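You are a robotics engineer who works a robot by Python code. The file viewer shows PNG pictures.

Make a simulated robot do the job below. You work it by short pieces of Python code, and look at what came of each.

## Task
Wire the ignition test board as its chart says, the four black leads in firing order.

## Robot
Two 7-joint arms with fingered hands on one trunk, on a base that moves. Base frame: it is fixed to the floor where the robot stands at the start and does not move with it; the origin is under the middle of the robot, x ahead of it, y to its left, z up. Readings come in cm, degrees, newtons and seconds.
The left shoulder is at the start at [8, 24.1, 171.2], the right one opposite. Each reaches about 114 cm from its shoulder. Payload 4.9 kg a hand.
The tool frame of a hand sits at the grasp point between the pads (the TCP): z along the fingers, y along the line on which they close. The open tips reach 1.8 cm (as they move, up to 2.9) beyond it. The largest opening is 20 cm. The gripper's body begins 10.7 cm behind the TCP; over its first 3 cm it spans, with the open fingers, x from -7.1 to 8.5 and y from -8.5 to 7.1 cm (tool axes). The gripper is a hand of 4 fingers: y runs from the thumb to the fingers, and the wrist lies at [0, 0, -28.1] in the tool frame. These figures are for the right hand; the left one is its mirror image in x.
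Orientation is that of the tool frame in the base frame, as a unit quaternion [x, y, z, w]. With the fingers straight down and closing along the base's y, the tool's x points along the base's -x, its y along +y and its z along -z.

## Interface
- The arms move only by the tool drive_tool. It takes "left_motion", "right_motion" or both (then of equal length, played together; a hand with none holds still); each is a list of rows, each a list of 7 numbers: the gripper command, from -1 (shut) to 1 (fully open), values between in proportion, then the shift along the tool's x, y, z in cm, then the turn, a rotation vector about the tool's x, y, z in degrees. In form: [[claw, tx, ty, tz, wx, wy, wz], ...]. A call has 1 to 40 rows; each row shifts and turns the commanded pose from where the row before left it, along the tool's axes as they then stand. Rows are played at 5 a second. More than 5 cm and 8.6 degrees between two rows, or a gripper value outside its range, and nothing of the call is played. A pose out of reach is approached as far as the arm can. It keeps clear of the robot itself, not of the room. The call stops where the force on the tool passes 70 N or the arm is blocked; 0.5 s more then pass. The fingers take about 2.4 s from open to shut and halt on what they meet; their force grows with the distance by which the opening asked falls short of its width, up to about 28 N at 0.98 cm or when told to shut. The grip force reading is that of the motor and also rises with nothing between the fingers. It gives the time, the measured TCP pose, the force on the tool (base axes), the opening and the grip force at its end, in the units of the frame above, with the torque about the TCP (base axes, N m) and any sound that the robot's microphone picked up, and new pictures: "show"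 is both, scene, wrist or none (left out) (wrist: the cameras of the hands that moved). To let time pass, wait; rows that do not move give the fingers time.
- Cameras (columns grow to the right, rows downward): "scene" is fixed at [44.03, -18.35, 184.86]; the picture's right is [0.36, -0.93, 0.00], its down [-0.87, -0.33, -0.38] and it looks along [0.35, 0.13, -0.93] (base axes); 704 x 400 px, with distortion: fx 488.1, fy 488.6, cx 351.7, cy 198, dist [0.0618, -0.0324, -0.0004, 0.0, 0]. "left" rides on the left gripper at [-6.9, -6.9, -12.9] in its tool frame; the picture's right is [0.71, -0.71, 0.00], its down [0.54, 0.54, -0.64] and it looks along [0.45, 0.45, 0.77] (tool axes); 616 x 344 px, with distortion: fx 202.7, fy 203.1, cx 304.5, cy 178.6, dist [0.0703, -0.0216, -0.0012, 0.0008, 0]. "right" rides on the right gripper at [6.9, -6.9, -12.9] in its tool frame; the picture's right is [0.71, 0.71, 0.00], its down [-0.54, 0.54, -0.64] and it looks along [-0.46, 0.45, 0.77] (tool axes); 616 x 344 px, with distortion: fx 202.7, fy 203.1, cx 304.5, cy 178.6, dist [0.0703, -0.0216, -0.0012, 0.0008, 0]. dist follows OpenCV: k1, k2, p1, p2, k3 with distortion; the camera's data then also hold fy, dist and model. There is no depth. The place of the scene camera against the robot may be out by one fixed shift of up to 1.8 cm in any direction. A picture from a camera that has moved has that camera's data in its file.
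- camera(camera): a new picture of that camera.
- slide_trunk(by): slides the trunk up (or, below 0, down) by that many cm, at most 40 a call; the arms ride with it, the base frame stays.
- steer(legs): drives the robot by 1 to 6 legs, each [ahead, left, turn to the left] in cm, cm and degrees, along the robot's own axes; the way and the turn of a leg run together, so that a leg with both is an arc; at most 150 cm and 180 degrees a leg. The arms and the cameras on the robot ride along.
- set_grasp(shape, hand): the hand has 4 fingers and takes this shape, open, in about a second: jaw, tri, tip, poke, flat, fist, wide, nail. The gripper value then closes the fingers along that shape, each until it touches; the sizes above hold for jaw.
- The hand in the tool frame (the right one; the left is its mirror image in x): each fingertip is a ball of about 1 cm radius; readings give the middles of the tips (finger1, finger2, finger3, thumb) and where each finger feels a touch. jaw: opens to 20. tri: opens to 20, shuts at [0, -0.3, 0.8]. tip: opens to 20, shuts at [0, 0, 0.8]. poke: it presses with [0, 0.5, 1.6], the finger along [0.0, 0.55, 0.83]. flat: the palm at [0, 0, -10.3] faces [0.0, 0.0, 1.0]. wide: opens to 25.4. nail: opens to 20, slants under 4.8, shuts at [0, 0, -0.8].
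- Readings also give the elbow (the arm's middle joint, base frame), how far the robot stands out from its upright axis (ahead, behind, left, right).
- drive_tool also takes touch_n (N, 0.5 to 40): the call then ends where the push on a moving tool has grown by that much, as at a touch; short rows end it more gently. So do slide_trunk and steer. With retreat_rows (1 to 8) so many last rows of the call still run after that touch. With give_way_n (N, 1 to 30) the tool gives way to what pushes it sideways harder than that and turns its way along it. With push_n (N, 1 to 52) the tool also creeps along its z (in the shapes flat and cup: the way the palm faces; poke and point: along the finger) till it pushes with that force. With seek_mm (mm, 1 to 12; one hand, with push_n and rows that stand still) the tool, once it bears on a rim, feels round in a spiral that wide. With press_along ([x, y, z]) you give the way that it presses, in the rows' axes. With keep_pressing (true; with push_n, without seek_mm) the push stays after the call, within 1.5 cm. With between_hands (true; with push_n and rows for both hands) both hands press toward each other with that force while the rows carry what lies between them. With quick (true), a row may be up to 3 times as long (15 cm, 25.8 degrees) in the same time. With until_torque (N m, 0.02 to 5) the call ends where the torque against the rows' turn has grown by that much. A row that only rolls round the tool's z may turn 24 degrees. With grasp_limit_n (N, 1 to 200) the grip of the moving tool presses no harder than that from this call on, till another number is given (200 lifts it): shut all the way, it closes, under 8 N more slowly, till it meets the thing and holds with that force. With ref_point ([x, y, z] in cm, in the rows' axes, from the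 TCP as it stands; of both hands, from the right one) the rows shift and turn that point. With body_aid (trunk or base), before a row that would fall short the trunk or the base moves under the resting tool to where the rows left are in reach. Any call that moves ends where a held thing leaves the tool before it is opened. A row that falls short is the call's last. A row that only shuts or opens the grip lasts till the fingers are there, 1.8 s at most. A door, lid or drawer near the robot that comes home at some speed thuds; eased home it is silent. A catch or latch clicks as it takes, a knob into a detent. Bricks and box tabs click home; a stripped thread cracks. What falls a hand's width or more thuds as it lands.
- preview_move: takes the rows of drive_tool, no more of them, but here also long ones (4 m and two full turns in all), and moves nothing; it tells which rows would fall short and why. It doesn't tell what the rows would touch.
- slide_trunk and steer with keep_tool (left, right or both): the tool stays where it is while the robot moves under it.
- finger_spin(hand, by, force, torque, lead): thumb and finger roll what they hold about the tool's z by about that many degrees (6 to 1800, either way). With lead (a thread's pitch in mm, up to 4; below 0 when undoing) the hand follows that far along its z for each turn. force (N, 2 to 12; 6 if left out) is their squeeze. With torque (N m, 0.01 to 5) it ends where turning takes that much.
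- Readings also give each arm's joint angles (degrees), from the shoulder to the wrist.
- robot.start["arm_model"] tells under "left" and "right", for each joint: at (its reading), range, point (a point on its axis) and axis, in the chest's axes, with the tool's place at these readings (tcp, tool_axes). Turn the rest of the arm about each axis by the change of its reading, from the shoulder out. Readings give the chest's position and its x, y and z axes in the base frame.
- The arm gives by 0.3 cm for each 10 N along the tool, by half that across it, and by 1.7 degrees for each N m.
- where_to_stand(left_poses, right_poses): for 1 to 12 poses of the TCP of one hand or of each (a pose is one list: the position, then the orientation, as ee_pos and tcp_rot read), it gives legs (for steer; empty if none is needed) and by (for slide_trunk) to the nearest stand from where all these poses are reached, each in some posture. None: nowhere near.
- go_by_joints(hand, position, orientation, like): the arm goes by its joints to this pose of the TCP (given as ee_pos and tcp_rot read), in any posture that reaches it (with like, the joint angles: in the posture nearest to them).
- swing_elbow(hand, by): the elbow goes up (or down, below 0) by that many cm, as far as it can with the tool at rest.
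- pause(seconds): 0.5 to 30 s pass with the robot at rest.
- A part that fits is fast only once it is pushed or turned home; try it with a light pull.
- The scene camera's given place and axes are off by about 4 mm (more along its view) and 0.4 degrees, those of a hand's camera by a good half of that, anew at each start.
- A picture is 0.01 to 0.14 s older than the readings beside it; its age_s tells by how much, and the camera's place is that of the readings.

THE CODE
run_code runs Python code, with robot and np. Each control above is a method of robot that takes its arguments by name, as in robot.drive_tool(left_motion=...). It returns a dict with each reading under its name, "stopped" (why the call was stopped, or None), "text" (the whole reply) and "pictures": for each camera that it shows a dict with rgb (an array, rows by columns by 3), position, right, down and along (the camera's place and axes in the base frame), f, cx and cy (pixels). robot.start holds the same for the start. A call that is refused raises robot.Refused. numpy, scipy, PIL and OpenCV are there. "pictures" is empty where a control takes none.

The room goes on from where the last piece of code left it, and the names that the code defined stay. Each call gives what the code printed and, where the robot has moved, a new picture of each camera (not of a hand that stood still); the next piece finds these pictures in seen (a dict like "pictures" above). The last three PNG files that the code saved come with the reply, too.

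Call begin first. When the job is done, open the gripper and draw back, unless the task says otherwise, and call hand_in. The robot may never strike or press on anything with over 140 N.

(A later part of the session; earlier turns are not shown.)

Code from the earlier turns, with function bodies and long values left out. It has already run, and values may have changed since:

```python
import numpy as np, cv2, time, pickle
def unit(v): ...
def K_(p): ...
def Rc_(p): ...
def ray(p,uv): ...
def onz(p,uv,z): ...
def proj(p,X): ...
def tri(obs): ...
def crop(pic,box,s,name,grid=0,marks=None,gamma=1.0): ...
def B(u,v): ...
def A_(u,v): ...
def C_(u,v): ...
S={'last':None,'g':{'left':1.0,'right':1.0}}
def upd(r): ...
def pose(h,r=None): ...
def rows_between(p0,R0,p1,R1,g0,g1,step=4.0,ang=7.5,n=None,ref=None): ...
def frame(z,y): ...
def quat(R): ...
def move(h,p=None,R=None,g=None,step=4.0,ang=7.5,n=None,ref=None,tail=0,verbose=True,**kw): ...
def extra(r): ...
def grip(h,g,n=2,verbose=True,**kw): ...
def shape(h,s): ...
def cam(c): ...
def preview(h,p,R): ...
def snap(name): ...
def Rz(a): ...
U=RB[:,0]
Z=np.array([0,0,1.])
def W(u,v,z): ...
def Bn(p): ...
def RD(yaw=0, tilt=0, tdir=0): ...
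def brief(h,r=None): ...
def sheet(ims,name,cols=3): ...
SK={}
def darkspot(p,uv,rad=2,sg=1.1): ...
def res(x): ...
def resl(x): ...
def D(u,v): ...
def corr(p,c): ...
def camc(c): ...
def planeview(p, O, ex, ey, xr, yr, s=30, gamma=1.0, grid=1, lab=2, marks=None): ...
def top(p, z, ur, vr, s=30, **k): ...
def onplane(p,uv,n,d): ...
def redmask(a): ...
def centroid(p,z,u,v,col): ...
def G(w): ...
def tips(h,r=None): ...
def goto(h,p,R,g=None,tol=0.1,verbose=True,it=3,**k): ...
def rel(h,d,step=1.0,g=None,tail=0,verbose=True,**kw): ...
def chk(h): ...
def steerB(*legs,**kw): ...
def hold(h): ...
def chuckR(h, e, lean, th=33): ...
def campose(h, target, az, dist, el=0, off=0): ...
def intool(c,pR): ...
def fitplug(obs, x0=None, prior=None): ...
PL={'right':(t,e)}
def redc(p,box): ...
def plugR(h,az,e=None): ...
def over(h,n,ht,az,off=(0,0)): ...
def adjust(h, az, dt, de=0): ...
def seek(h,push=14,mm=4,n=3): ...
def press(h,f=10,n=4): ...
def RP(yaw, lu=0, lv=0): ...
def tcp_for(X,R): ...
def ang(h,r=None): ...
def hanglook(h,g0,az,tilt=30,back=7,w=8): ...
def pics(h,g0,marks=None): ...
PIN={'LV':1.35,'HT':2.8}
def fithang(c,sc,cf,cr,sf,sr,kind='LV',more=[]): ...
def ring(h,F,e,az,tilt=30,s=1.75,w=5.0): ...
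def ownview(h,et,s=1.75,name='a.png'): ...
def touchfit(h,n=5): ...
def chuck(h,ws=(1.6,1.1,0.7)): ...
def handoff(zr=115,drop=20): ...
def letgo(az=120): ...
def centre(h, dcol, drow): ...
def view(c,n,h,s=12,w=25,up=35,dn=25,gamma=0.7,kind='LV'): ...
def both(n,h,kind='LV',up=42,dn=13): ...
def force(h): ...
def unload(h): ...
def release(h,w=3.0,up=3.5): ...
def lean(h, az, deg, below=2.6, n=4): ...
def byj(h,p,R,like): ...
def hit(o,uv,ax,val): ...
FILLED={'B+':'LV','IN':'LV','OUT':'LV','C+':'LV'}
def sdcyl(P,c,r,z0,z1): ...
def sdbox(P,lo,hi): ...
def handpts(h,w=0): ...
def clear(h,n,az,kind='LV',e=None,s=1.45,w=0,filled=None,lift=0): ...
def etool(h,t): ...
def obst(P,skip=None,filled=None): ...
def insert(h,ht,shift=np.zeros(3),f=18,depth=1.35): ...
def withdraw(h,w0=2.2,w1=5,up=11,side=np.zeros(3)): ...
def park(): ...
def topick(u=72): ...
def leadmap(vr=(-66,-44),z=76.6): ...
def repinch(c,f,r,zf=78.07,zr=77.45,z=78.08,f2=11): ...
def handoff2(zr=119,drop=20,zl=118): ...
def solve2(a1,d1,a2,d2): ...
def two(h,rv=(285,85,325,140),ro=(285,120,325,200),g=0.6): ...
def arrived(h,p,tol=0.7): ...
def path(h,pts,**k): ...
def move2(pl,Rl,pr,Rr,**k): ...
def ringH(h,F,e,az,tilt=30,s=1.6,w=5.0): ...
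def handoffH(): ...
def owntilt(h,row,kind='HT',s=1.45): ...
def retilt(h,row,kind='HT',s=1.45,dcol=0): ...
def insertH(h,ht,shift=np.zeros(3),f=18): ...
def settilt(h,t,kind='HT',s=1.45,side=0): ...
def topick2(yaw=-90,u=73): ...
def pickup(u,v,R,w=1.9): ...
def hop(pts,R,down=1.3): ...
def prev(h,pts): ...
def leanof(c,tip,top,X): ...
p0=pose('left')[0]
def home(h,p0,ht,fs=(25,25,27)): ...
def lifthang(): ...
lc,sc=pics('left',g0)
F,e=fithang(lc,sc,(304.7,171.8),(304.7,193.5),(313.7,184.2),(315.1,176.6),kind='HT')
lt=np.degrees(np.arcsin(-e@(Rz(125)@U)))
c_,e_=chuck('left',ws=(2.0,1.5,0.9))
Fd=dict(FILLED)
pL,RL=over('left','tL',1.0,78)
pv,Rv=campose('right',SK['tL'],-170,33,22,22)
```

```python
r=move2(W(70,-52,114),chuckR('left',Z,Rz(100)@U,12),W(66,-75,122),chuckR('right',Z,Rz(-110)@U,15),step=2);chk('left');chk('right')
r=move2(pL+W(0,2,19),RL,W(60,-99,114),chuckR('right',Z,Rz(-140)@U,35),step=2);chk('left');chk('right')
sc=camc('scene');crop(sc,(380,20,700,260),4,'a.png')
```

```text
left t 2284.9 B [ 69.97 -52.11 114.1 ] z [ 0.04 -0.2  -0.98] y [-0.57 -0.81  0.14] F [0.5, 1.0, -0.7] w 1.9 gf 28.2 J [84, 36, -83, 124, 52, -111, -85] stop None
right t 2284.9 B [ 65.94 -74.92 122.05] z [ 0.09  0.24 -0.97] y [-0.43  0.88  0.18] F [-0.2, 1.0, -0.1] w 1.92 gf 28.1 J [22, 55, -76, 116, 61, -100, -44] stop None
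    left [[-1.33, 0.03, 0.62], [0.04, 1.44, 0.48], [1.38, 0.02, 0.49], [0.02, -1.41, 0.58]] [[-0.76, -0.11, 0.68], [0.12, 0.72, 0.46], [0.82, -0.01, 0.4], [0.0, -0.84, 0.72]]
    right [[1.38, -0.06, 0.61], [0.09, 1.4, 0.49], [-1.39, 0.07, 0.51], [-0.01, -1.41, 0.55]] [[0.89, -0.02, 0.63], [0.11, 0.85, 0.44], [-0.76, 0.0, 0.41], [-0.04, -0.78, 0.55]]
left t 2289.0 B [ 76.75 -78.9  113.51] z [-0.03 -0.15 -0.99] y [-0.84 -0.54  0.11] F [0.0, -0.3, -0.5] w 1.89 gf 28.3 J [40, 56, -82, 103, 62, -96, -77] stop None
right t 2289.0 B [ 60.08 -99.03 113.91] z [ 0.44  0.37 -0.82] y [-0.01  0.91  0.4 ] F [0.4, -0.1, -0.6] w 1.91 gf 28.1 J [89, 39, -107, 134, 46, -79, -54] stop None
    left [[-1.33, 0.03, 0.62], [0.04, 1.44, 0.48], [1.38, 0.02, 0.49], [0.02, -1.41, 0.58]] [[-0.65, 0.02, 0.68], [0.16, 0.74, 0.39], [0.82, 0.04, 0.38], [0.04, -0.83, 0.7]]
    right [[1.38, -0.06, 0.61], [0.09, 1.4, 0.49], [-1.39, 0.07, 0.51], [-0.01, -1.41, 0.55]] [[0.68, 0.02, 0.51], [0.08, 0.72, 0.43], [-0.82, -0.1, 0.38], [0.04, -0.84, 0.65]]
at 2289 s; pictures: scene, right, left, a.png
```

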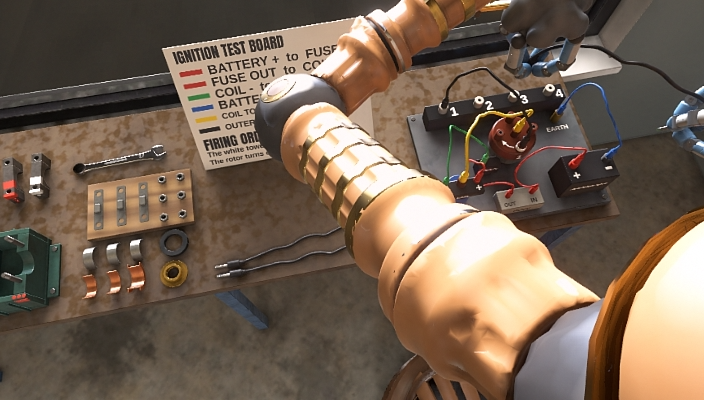

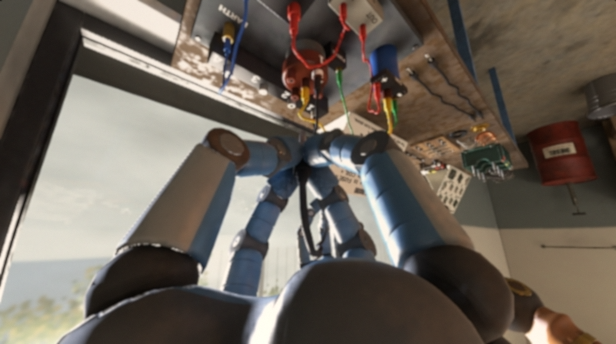

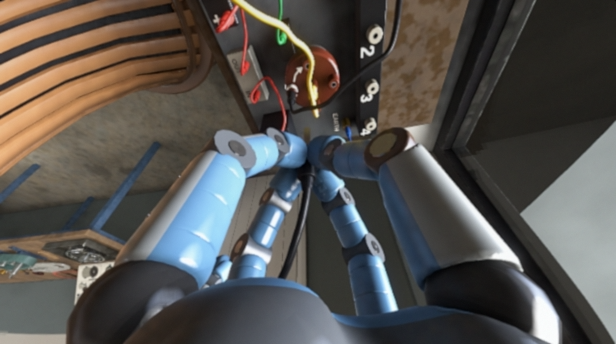

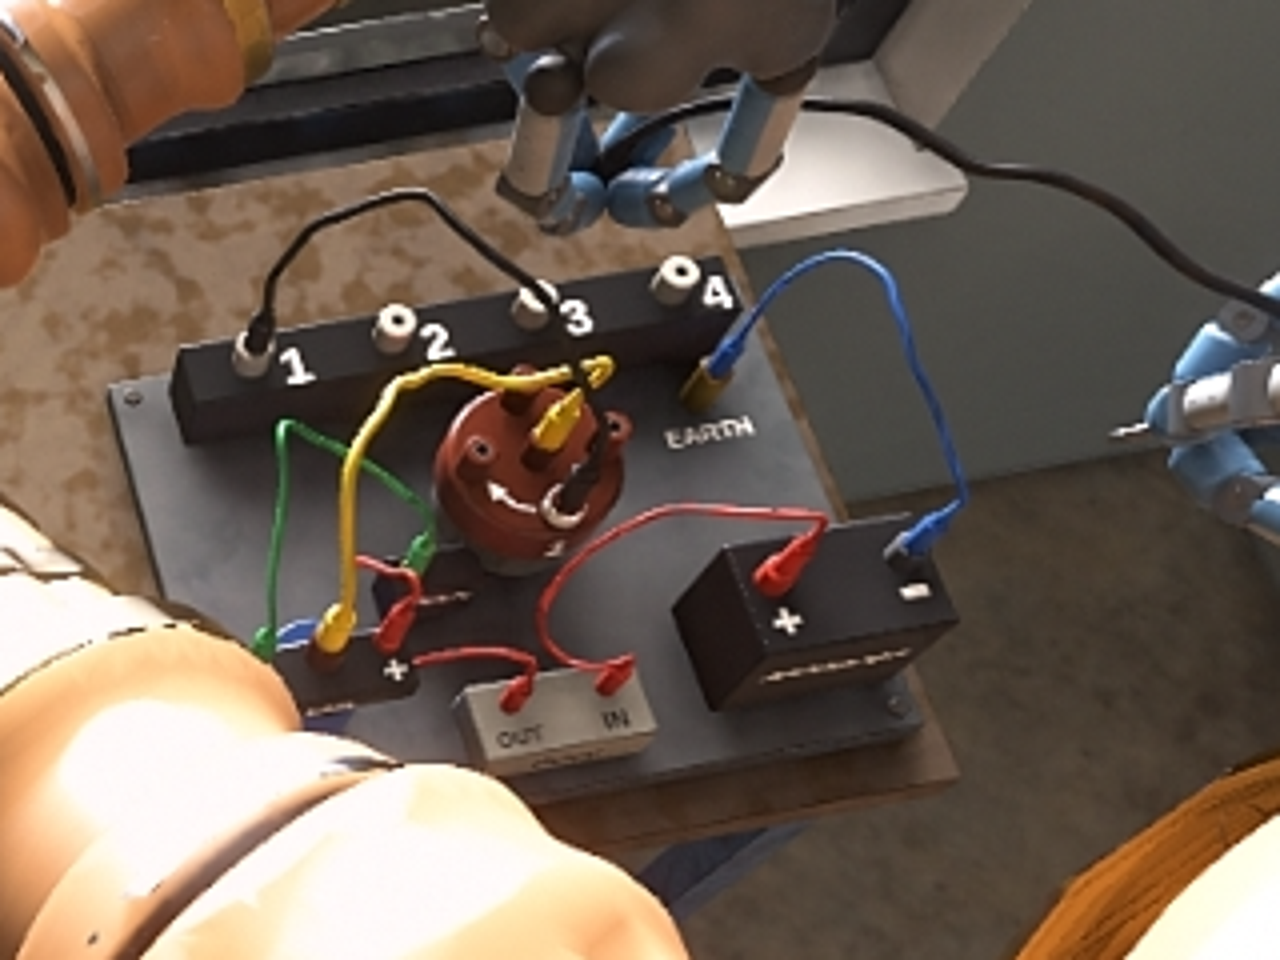

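```python
lc=camc('left');rc=camc('right')
def curve3(c1,P1,c2,P2):
    # for each pixel of polyline P1 in c1, nearest crossing with the dense polyline P2 in c2
    P2=np.array(P2,float);t=np.linspace(0,len(P2)-1,40*len(P2));Q=np.array([np.interp(t,range(len(P2)),P2[:,i]) for i in (0,1)]).T
    for p in P1:
        rs=[tri([(c1,p),(c2,q)]) for q in Q];k=np.argmin([r[1].sum() for r in rs]);print(p,Q[k].round(0),Bn(rs[k][0]).round(1),rs[k][1].sum().round(2))
sheet([crop(lc,(225,0,405,135),6,None,grid=10,marks=proj(lc,[SK['tL']]))],'a.png',1)
ys=[(380+x/4,20+y/4) for x,y in [(575,395),(605,365),(575,373),(520,385),(445,370),(400,382),(358,440),(347,500),(345,600)]]
curve3(lc,[(309,80),(312,62),(300,45),(288,33),(265,18),(245,4)],sc,ys)
bs=[(380+x/4,20+y/4) for x,y in [(590,470),(600,430),(580,375),(550,300),(480,245),(425,195),(350,205),(285,250),(265,320)]]
curve3(lc,[(297,110),(315,106),(340,92),(365,70),(390,52),(398,15)],sc,bs)
```

```text
(309, 80) [504. 115.] [ 77.2 -79.9  95.6] 0.03
(312, 62) [493. 113.] [ 78.  -77.7  95.9] 0.01
(300, 45) [484. 114.] [ 77.1 -75.1  97.6] 0.0
(288, 33) [479. 117.] [ 76.1 -73.5  98.7] 0.01
(265, 18) [474. 124.] [ 74.3 -71.7  99.5] 0.01
(245, 4) [470. 130.] [ 73.  -70.4  99.8] 0.01
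(297, 110) [530. 129.] [ 74.2 -85.2  93.3] 0.01
(315, 106) [530. 128.] [ 77.  -88.   88.2] 0.01
(340, 92) [505.  85.] [ 80.9 -79.7 100.9] 0.01
(365, 70) [492.  74.] [ 83.6 -77.7 101.6] 0.02
(390, 52) [483.  69.] [ 86.6 -77.3  99.4] 0.04
(398, 15) [469.  71.] [ 87.2 -74.4  98.8] 0.04
at 2289 s; pictures: a.png
```

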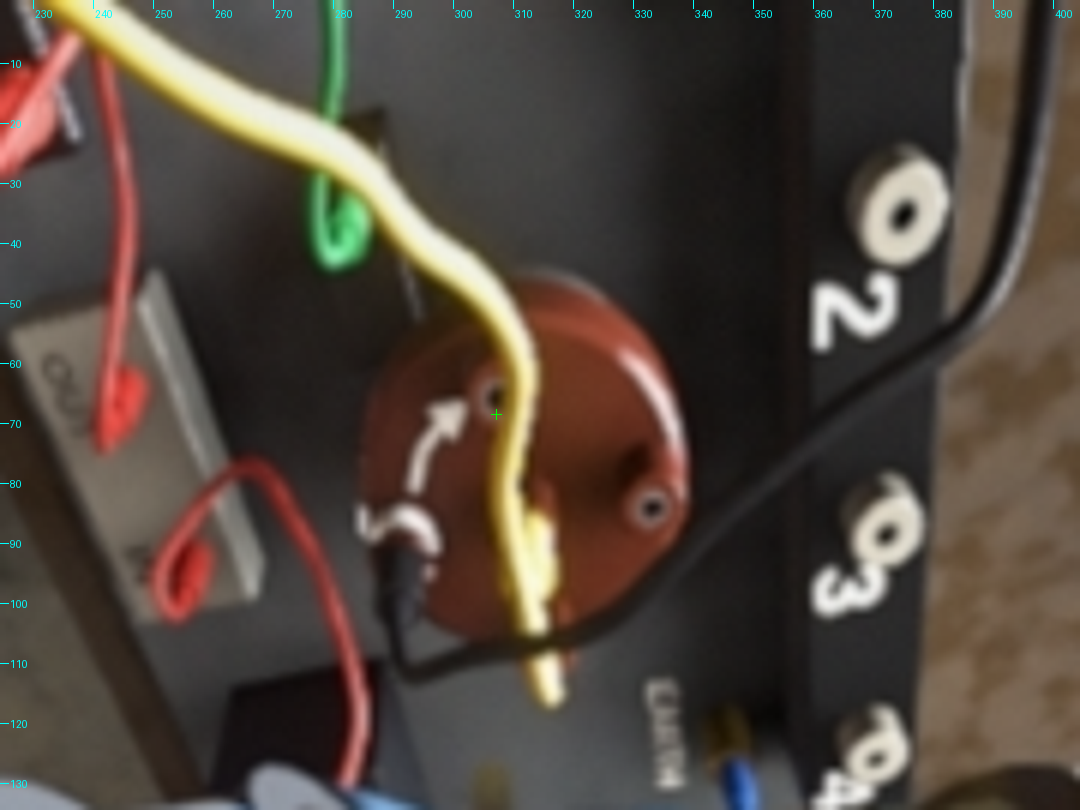

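```python
r=move2(pL+W(1.1,1.9,14),RL,pv+W(-1,-3,5),Rv,step=1.5,ang=3,touch_n=8);chk('left');chk('right')
r=move2(pL+W(1.6,1.4,9),RL,pv,Rv,step=1.0,ang=3,touch_n=8);chk('left');chk('right')
r=path('left',[(pL+W(2.2,0.8,6.5),RL),(pL+W(2.0,0.5,4.2),RL)],step=0.6,touch_n=5)
rc=camc('right');lc=camc('left')
sheet([crop(rc,(250,60,370,180),7,None,gamma=0.7),crop(lc,(250,70,370,190),7,None,gamma=0.7)],'a.png',2)
```

```text
left t 2295.9 B [ 77.92 -78.97 108.74] z [-0.03 -0.15 -0.99] y [-0.84 -0.54  0.11] F [-0.7, -0.1, 0.7] w 1.89 gf 28.0 J [40, 54, -84, 98, 59, -92, -80] stop None
right t 2295.9 B [ 61.66 -86.32 105.56] z [ 0.76  0.13 -0.64] y [0.33 0.77 0.54] F [0.0, -0.1, -0.4] w 1.91 gf 28.0 J [83, 35, -139, 129, -13, -64, 4] stop None
    left [[-1.33, 0.03, 0.62], [0.04, 1.44, 0.48], [1.38, 0.02, 0.49], [0.02, -1.41, 0.58]] [[-0.79, -0.04, 0.73], [0.16, 0.83, 0.41], [0.72, -0.03, 0.39], [0.0, -0.8, 0.7]]
    right [[1.38, -0.06, 0.61], [0.09, 1.4, 0.49], [-1.48, -0.1, 0.51], [-0.01, -1.41, 0.55]] [[0.63, -0.06, 0.58], [0.03, 0.67, 0.39], [-0.75, -0.12, 0.36], [0.01, -0.85, 0.61]]
left t 2298.8 B [ 78.39 -79.55 104.01] z [-0.03 -0.16 -0.99] y [-0.84 -0.54  0.11] F [-0.3, -0.2, -0.8] w 1.89 gf 28.1 J [39, 52, -86, 93, 57, -87, -82] stop None
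right t 2298.8 B [ 62.68 -83.4  100.53] z [ 0.76  0.14 -0.64] y [0.32 0.78 0.54] F [0.5, 0.2, -1.0] w 1.91 gf 28.2 J [81, 31, -140, 121, -17, -60, 6] stop None
    left [[-1.4, 0.11, 0.61], [0.04, 1.44, 0.48], [1.38, 0.02, 0.49], [0.02, -1.41, 0.58]] [[-0.79, 0.01, 0.71], [0.11, 0.82, 0.37], [0.82, -0.01, 0.38], [0.0, -0.8, 0.67]]
    right [[1.38, -0.06, 0.61], [0.09, 1.4, 0.49], [-1.41, -0.04, 0.5], [-0.01, -1.41, 0.55]] [[0.72, -0.04, 0.63], [0.12, 0.66, 0.33], [-0.71, -0.08, 0.38], [-0.01, -0.78, 0.58]]
left t 2301.2 B [ 78.72 -80.31  99.02] z [-0.03 -0.15 -0.99] y [-0.84 -0.53  0.11] F [-0.4, -0.4, 0.7] w 1.89 gf 27.9 J [37, 49, -87, 87, 55, -83, -85] stop None
at 2301 s; pictures: scene, right, left, a.png
```

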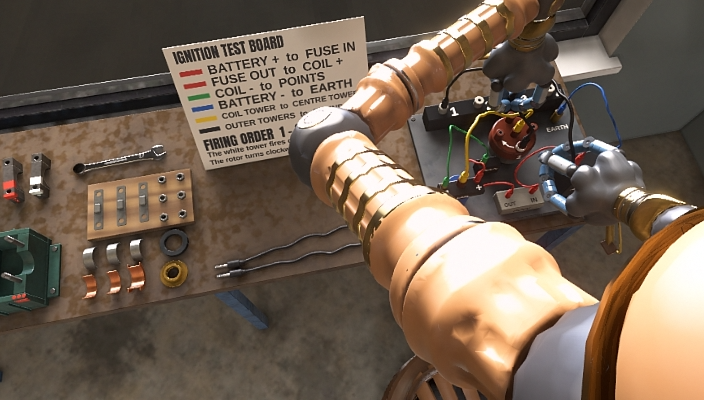

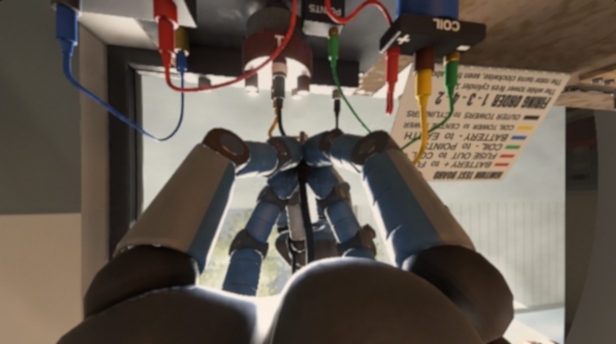

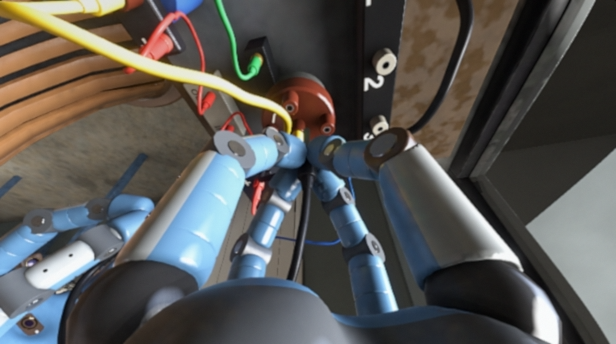

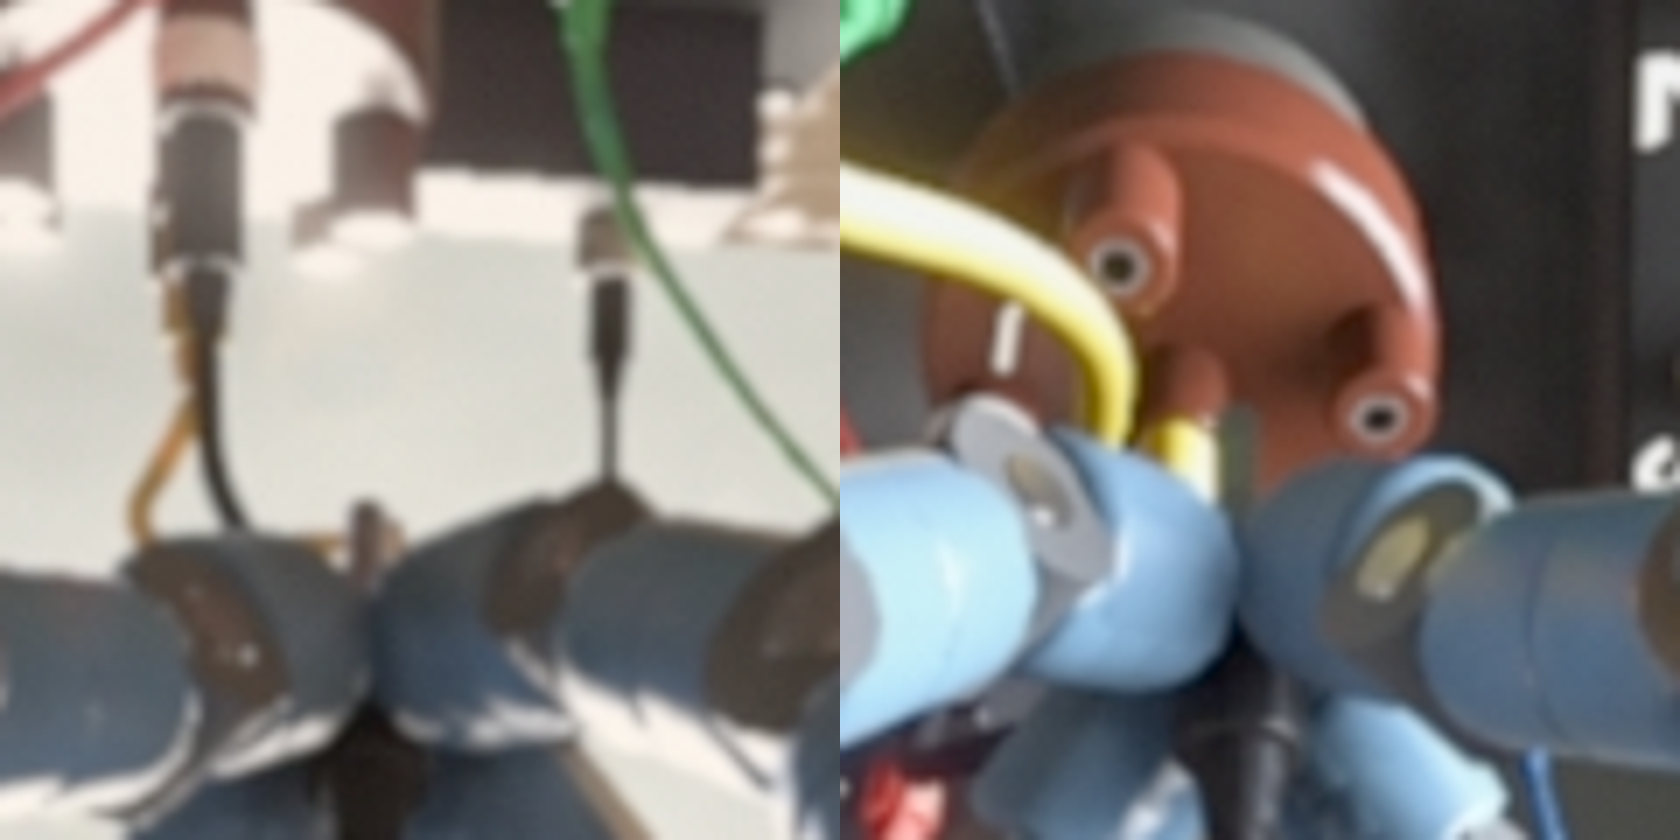

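```python
r=path('left',[(pL+W(1.5,0.3,2.0),RL),(pL+W(0,0,0.3),RL)],step=0.5,touch_n=6)
goto('left',pL,RL,step=0.4,it=2,touch_n=6)
two('left',rv=(280,75,330,135))
```

```text
left t 2303.9 B [ 77.05 -80.77  95.29] z [-0.03 -0.15 -0.99] y [-0.84 -0.53  0.11] F [0.9, 2.6, 0.7] w 1.89 gf 28.2 J [37, 46, -89, 86, 52, -80, -85] stop None
left t 2307.1 B [ 76.96 -80.75  94.85] z [-0.03 -0.15 -0.99] y [-0.83 -0.54  0.11] F [1.0, 0.8, 0.8] w 1.89 gf 28.3 J [37, 46, -90, 86, 52, -80, -85] stop None
right az: viewer 101 own -11
at 2307 s; pictures: scene, left, a.png
```

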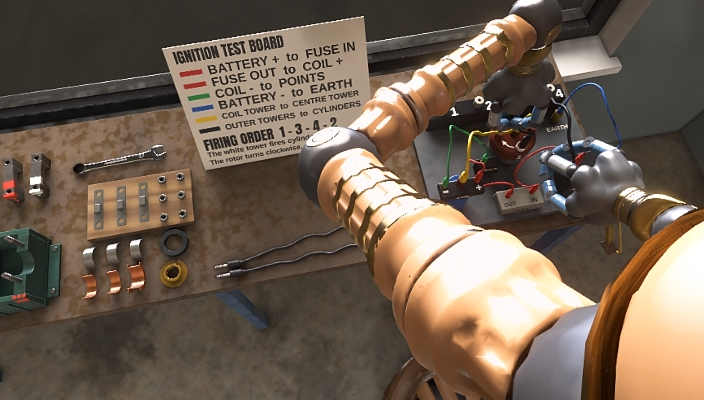

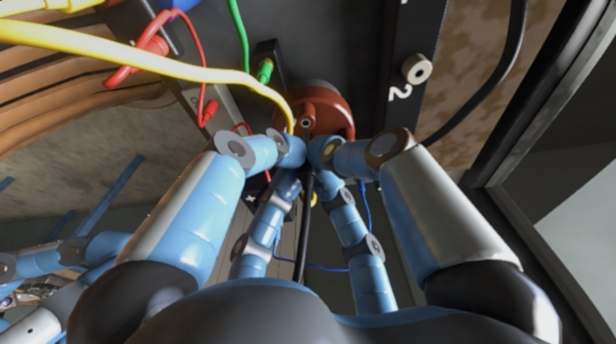

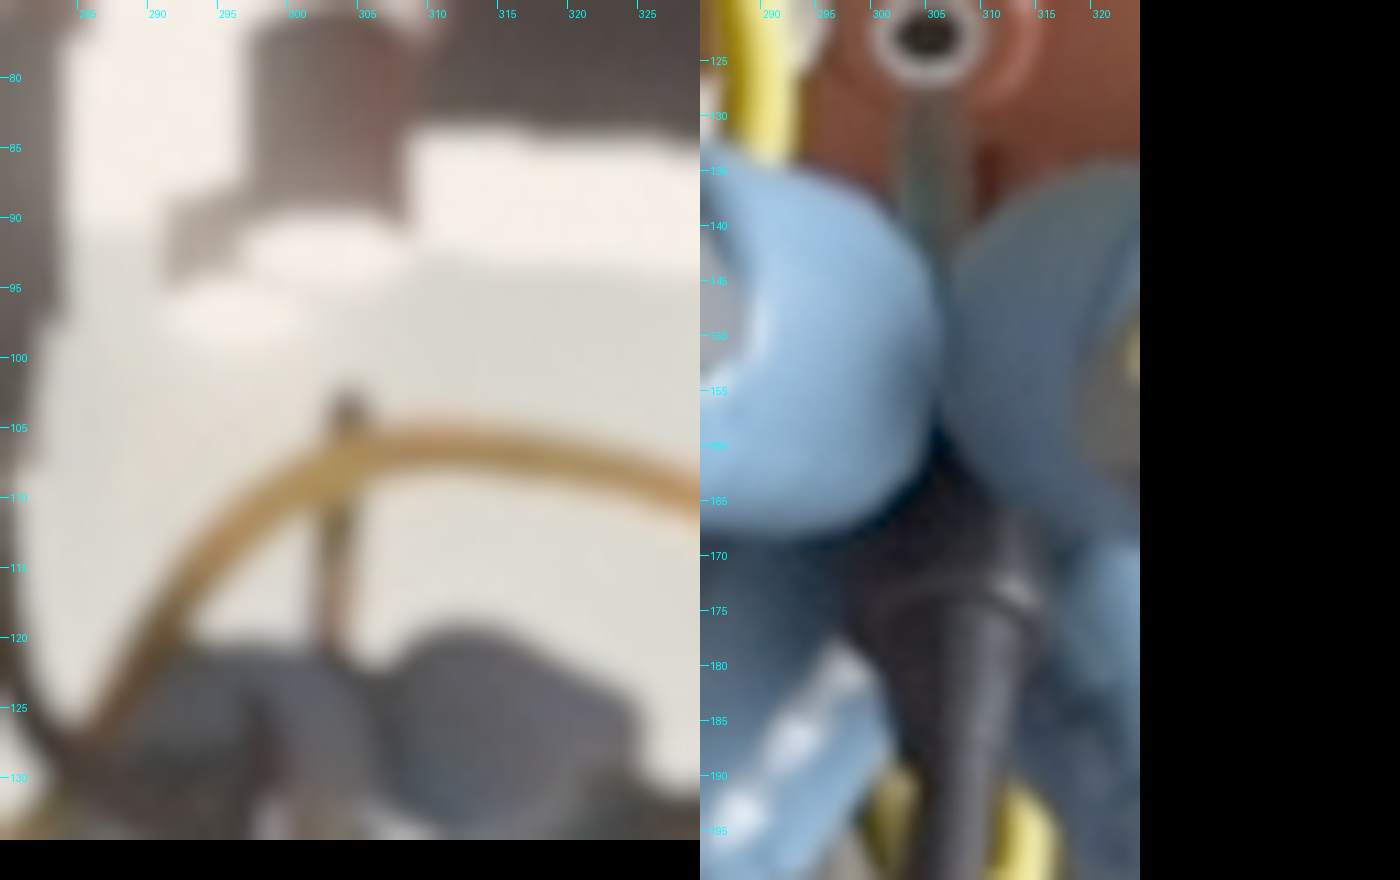

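```python
def align(h,own,vw,apply=True,down=0):
    # own, vw: (hole, tip, top) pixels
    o='left' if h=='right' else 'right';co=camc(h);cv=camc(o)
    H=tri([(co,own[0]),(cv,vw[0])]);print('hole',Bn(H[0]),H[1])
    out=[]
    for c,(ho,tp,to) in ((co,own),(cv,vw)):
        o_,d=ray(c,ho);X=o_+d*((H[0]-o_)@d);out.append(leanof(c,tp,to,X))
    print(out);(a1,l1,d1),(a2,l2,d2)=out
    L=solve2(a1,l1,a2,l2);T=solve2(a1,d1,a2,d2)
    o_,d=ray(cv,vw[1]);s=((H[0]-o_)[:2]@d[:2])/(d[:2]@d[:2]);ht=(o_+s*d)[2]-H[0][2]
    print('lean',Bn(L),'axis off at hole',Bn(T),'ht',round(ht,2))
    if apply:
        m=np.linalg.norm(L)
        if m>1.2: lean(h,np.degrees(np.arctan2(*Bn(-L)[[1,0]])),m,below=4.1+ht)
        rel(h,-T-down*Z,0.2,tail=3,verbose=False);chk(h)
    return L,T,ht
L,T,ht=align('left',((305.3,122.7),(305.9,131),(306.8,176)),((302.9,92.5),(304.4,102.3),(303.2,119)),down=0.7)
two('left',rv=(285,75,325,130))
```

```text
hole [ 76.94 -80.7   88.74] [0. 0.]
[(-10, 0.5, 0.04), (99, -4.3, 0.34)]
lean [-0.27 -4.4   0.  ] axis off at hole [0.1  0.36 0.  ] ht 1.46
left t 2312.1 B [ 76.92 -80.35  94.79] z [-0.03 -0.23 -0.97] y [-0.83 -0.53  0.15] F [0.9, 1.2, 0.9] w 1.89 gf 28.1 J [41, 45, -90, 87, 53, -77, -88] stop None
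    left [[-1.44, 0.0, 0.47], [0.04, 1.44, 0.48], [1.45, -0.08, 0.49], [0.02, -1.41, 0.58]] [[-0.81, -0.1, 0.55], [0.07, 0.64, 0.38], [0.79, 0.1, 0.4], [0.01, -0.71, 0.78]]
right az: viewer 101 own -12
at 2314 s; pictures: scene, left, a.png
```

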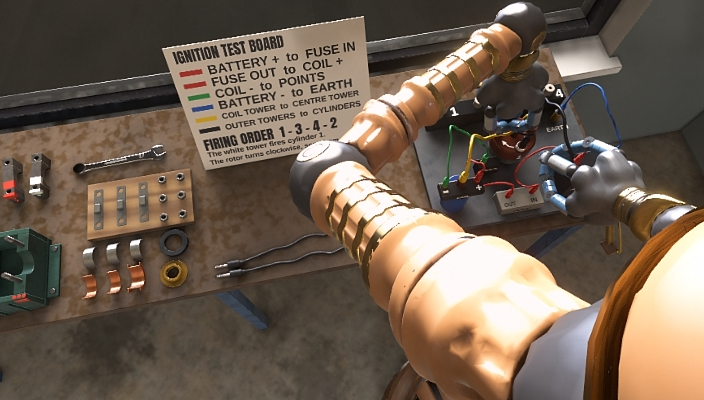

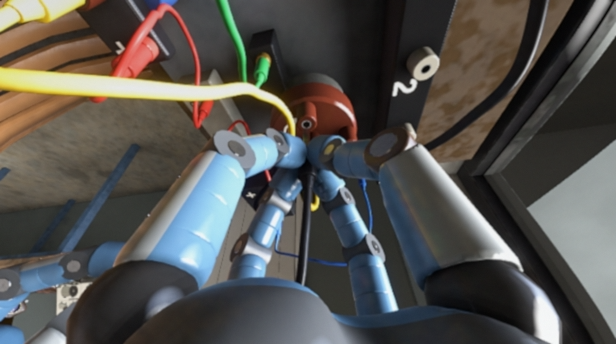

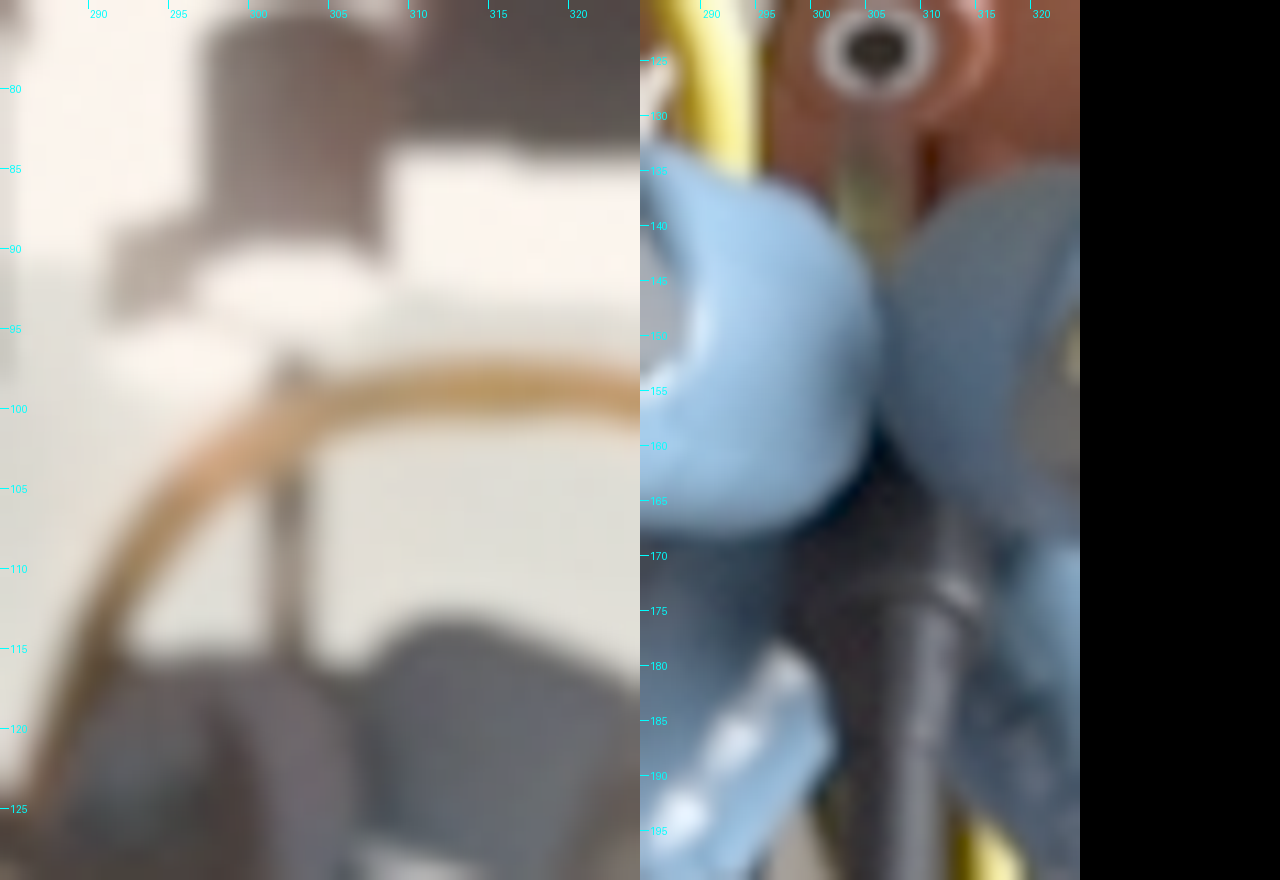

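```python
def ins(h,ht,shift=np.zeros(3)):
    global p0
    p0=pose(h)[0]
    if np.linalg.norm(shift)>0.02 or ht>0.7: rel(h,shift-max(0,ht-0.6)*Z,0.3,tail=2,verbose=False)
    r=rel(h,-2.6*Z,0.12,touch_n=3.5,verbose=False);d=(p0-pose(h)[0])[2]-ht;print('touch at depth',round(d,2),r['stopped'] is not None)
    r=press(h,10,n=6);d=(p0-pose(h)[0])[2]-ht;print('depth',round(d,2))
    if d>0.6 and 'snap' not in r['text']: r=home(h,p0,ht,fs=(18,25))
    return r
r=ins('left',0.6)
chk('left')
two('left',rv=(285,75,325,130))
```

```text
touch at depth 1.0 True
left t 2319.4 B [ 76.83 -80.71  92.07] z [-0.04 -0.23 -0.97] y [-0.84 -0.52  0.16] F [-0.5, 2.5, 6.2] w 1.93 gf 28.5 J [40, 44, -90, 83, 53, -74, -90] stop None
   went [-0.09  0.01 -0.34] [[-0.78, -0.01, 0.58], [0.09, 0.79, 0.48], [0.83, -0.04, 0.34], [-0.01, -0.79, 0.67]]
depth 1.34
left t 2322.8 B [ 76.9  -80.73  91.42] z [-0.04 -0.23 -0.97] y [-0.84 -0.52  0.16] F [-0.2, 1.6, 15.7] w 1.88 gf 28.6 J [40, 43, -90, 82, 53, -73, -90] stop None
   went [ 0.07 -0.06 -0.6 ] [[-0.68, 0.01, 0.6], [0.08, 0.77, 0.35], [0.77, -0.03, 0.44], [0.07, -0.77, 0.63]]
depth 1.99
left t 2326.4 B [ 76.85 -80.61  90.25] z [-0.04 -0.24 -0.97] y [-0.84 -0.52  0.16] F [-0.6, 2.0, 26.4] w 1.95 gf 27.8 J [39, 43, -90, 81, 53, -72, -91] stop None
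   >> heard: snap
   went [-0.05  0.11 -1.16] [[-0.77, 0.01, 0.62], [0.16, 0.78, 0.36], [0.76, -0.01, 0.43], [0.01, -0.84, 0.58]]
depth 3.16
    left [[-1.26, 0.12, 0.53], [0.04, 1.44, 0.48], [1.4, 0.01, 0.51], [-0.02, -1.43, 0.48]] [[-0.77, 0.01, 0.62], [0.16, 0.78, 0.36], [0.76, -0.01, 0.43], [0.01, -0.84, 0.58]]
right az: viewer 100 own -12
at 2326 s; pictures: scene, left, a.png
```

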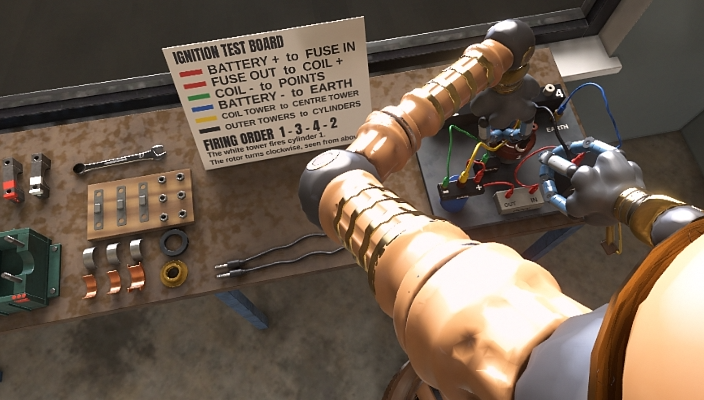

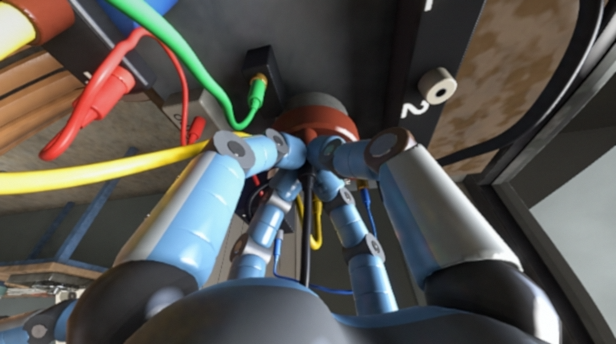

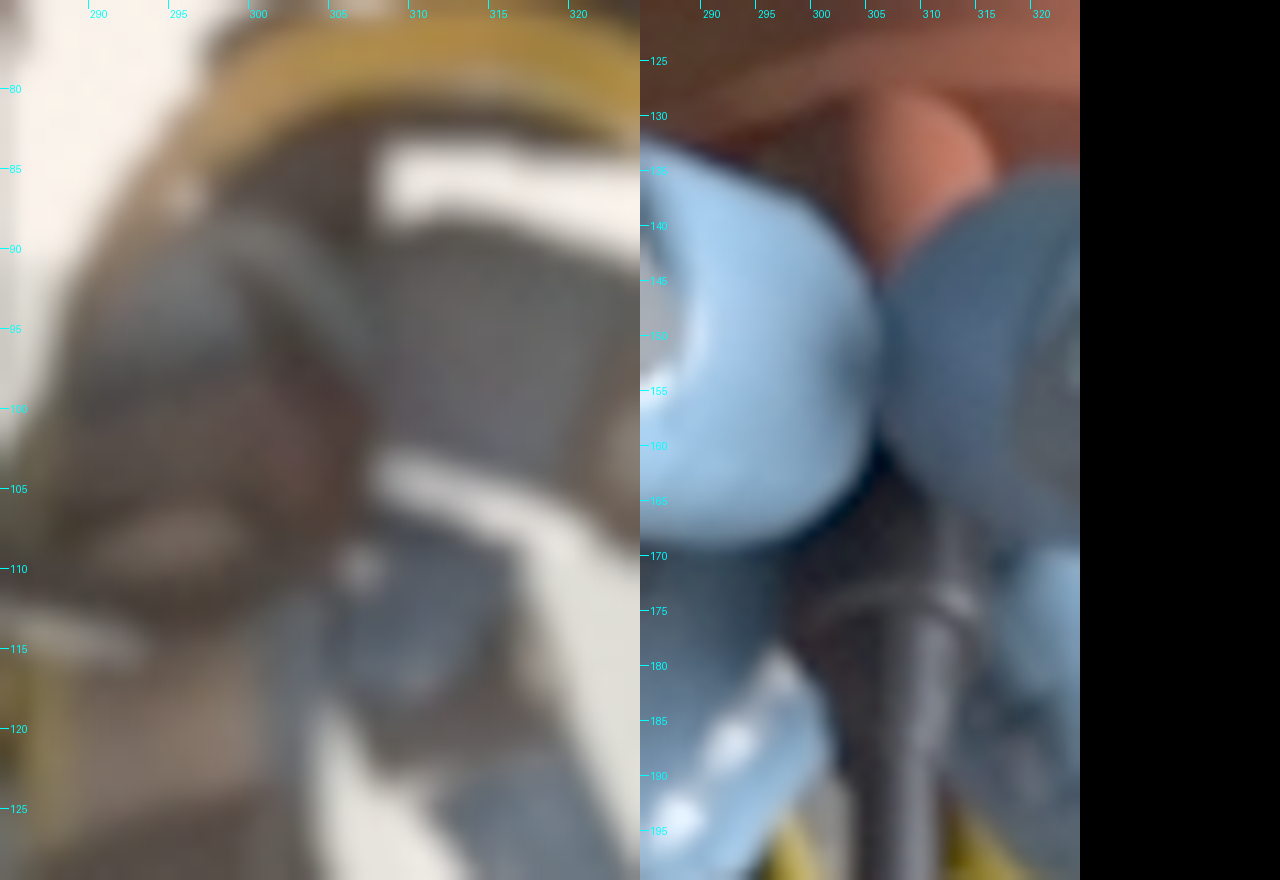

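```python
FILLED['tL']='HT'
unload('left')
r=path('right',[(W(62,-91,106),chuckR('right',Z,Rz(-150)@U,42)),(W(71,-102,108),chuckR('right',Z,Rz(-115)@U,28))],step=1.5,ang_=3,touch_n=6);chk('right')
r=withdraw('left',w0=2.35,w1=3.4,up=15,side=W(0.5,4,0))
rc=camc('right');sc=camc('scene')
sheet([crop(rc,(200,20,420,210),4,None),crop(sc,(400,40,620,230),4,None)],'a.png',2)
```

```text
force [2.6 0.9 2.2]
right t 2341.2 B [  71.06 -102.07  107.91] z [ 0.2   0.43 -0.88] y [-0.37  0.87  0.33] F [0.5, 1.0, -0.5] w 1.95 gf 28.1 J [48, 90, -125, 105, 96, -30, -74] stop None
    right [[1.38, 0.04, 0.55], [0.09, 1.4, 0.49], [-1.41, -0.02, 0.53], [-0.01, -1.41, 0.55]] [[0.72, 0.03, 0.54], [0.11, 0.75, 0.39], [-0.64, 0.02, 0.53], [0.01, -0.84, 0.62]]
force [2.8 2.3 2.4]
left t 2353.8 B [ 77.35 -76.61 107.88] z [-0.04 -0.23 -0.97] y [-0.84 -0.53  0.15] F [-0.3, -0.5, -0.5] w 3.26 gf 0.0 J [46, 51, -85, 101, 59, -89, -84] stop None
at 2354 s; pictures: scene, right, left, a.png
```

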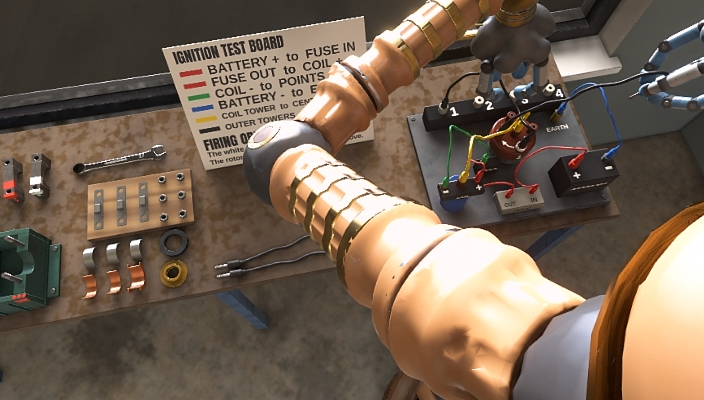

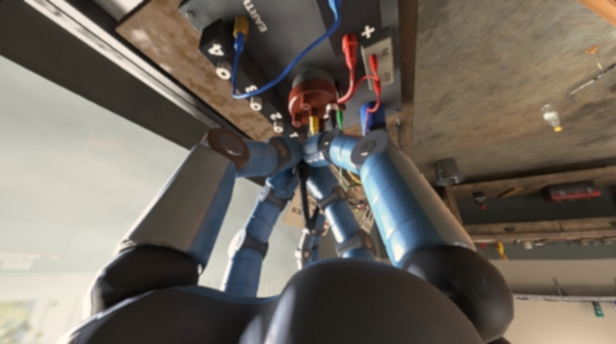

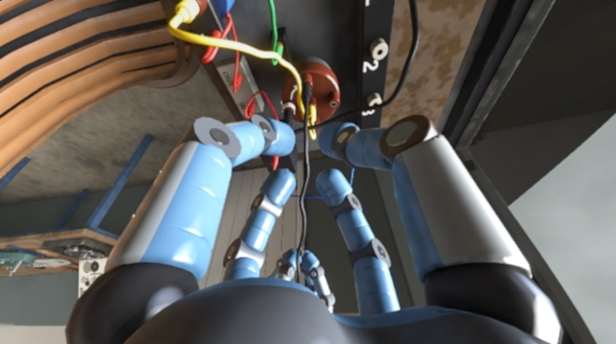

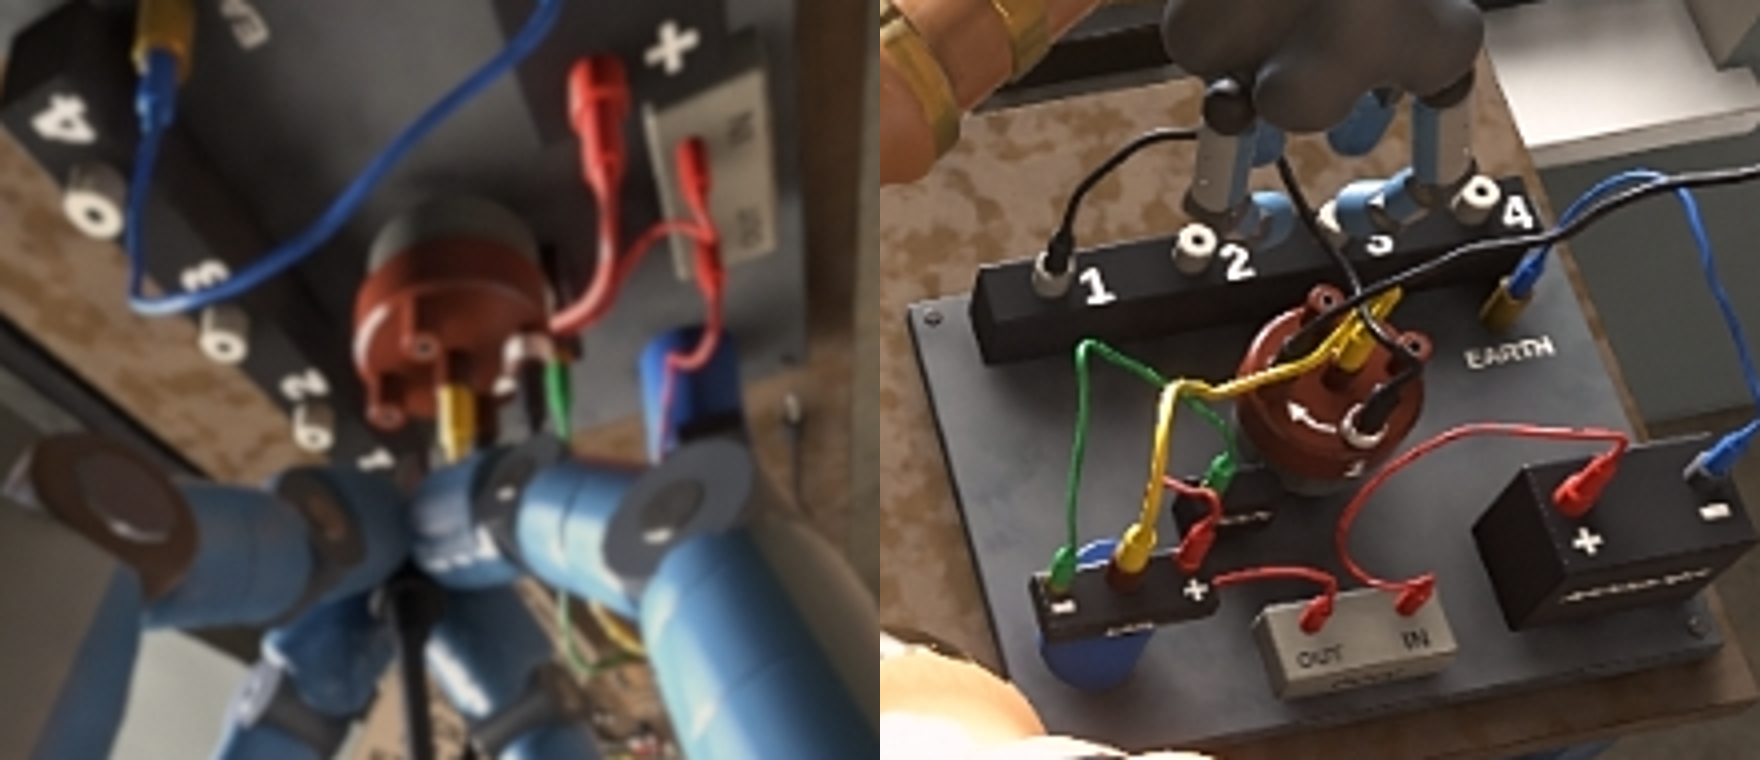

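```python
im=ownview('right',PL['right'][1],1.45)
c_,e_=touchfit('right',3)
settilt('right',8)
pR,RR=over('right','c3',1.0,-122);print(Bn(pR))
pv,Rv=campose('left',SK['c3'],106,36,21,22);print(Bn(pv))
r=path('left',[(W(78,-66,110),chuckR('left',Z,Rz(95)@U,30))],step=2,touch_n=6)
prev('right',[(pR+W(-4,-5,15),RR),(pR+9*Z,RR),(pR,RR)])
prev('left',[(pv+W(-1,4,5),Rv),(pv,Rv)])
```

```text
want front/rear rows [147.7  172.43] px/cm 9.3
right touching [ True  True  True  True] gf 28.2 tips [ 1.38  0.04  0.55  0.09  1.4   0.49 -1.38  0.03  0.44 -0.01 -1.41  0.55] 
   centre [ 0.04 -0.02  0.61] e [ 0.    0.05 -1.  ] tilt 2.8
[ 88.12 -88.98  91.06]
[ 83.36 -72.18  97.61]
left t 2364.4 B [ 78.01 -65.9  110.15] z [ 0.04 -0.5  -0.87] y [-0.65 -0.67  0.35] F [0.1, 0.1, 0.3] w 3.26 gf 0.1 J [71, 42, -85, 108, 65, -84, -87] stop None
right 6 every row is in reach
right fingertips at the last pose, as now bent (base frame): [[120.7, -30.5, 90.4], [120.6, -28.6, 90.6], [122.7, -28.6, 90.6], [122.7, -30.5, 90.4]]
left 3 every row is in reach
left fingertips at the last pose, as now bent (base frame): [[107.1, -18.9, 95.6], [108.9, -20.6, 98.4], [111.5, -17.7, 98.6], [109.7, -16.1, 95.6]]
at 2365 s; pictures: scene, left, a.png
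```

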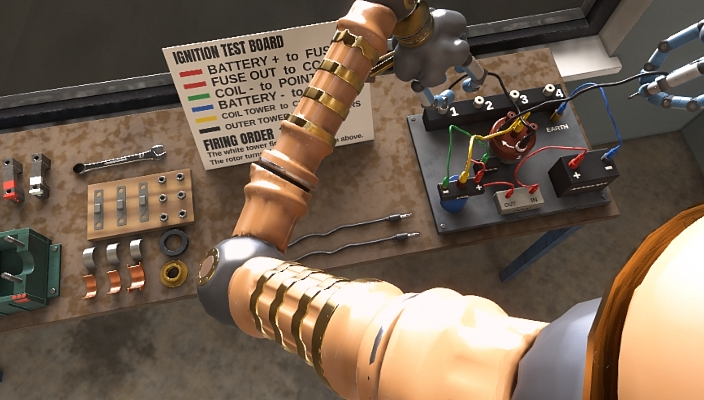

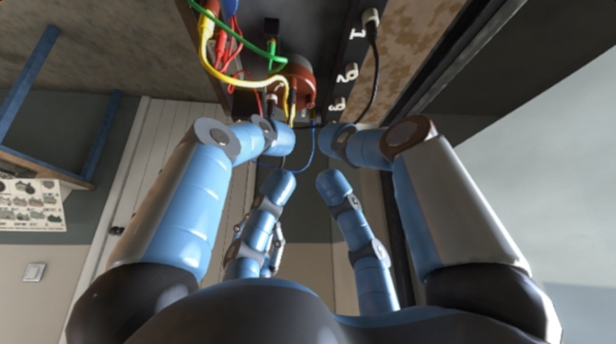

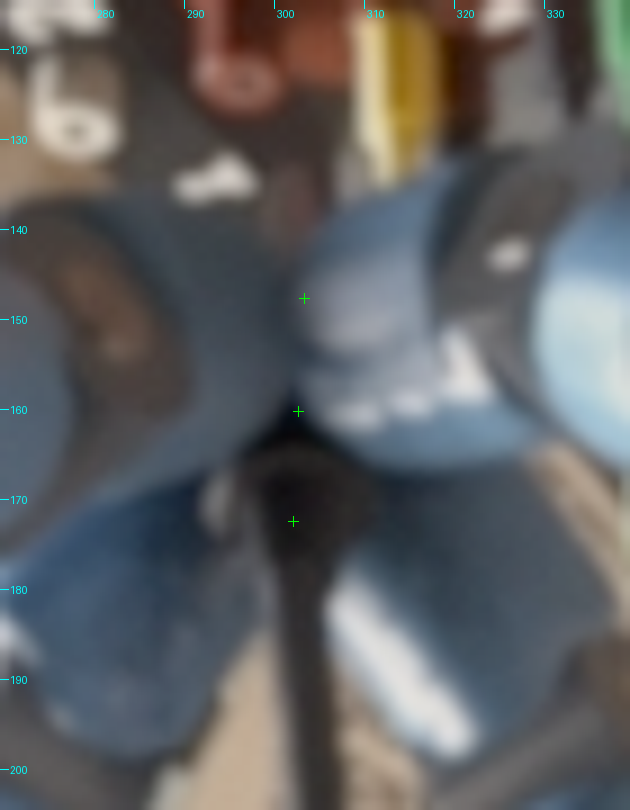

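```python
settilt('right',3.5)
pR,RR=over('right','c3',1.0,-122)
r=path('right',[(pR+W(-4,-5,15),RR),(pR+9*Z,RR),(pR+2*Z,RR)],step=1.2,ang_=3,touch_n=6);chk('right')
goto('right',pR,RR,step=0.6,it=2,touch_n=5)
grip('left',G(2.0),verbose=False)
r=path('left',[(pv+W(-1,4,5),Rv),(pv,Rv)],step=1.2,ang_=3,touch_n=6)
two('right',rv=(280,75,330,135))
```

```text
right t 2381.4 B [ 88.25 -88.98  93.07] z [ 0.04  0.05 -1.  ] y [-0.23  0.97  0.04] F [0.4, 0.4, -0.5] w 1.93 gf 27.9 J [2, 74, -123, 47, 103, -51, -70] stop None
    right [[1.35, -0.16, 0.61], [0.09, 1.4, 0.49], [-1.4, 0.02, 0.54], [-0.01, -1.41, 0.55]] [[0.85, -0.03, 0.59], [0.11, 0.68, 0.54], [-0.69, -0.03, 0.49], [-0.01, -0.76, 0.59]]
right t 2384.1 B [ 88.15 -88.97  91.18] z [ 0.03  0.05 -1.  ] y [-0.22  0.97  0.04] F [0.3, -0.6, 0.6] w 1.93 gf 28.0 J [1, 72, -122, 43, 103, -51, -72] stop None
left t 2392.7 B [ 83.27 -72.2   97.46] z [ 0.21 -0.75 -0.63] y [-0.56 -0.62  0.55] F [0.9, 0.2, 0.1] w 2.03 gf 0.0 J [72, 26, -83, 87, 69, -60, -106] stop None
right az: viewer 16 own 148
at 2393 s; pictures: scene, right, left, a.png
```

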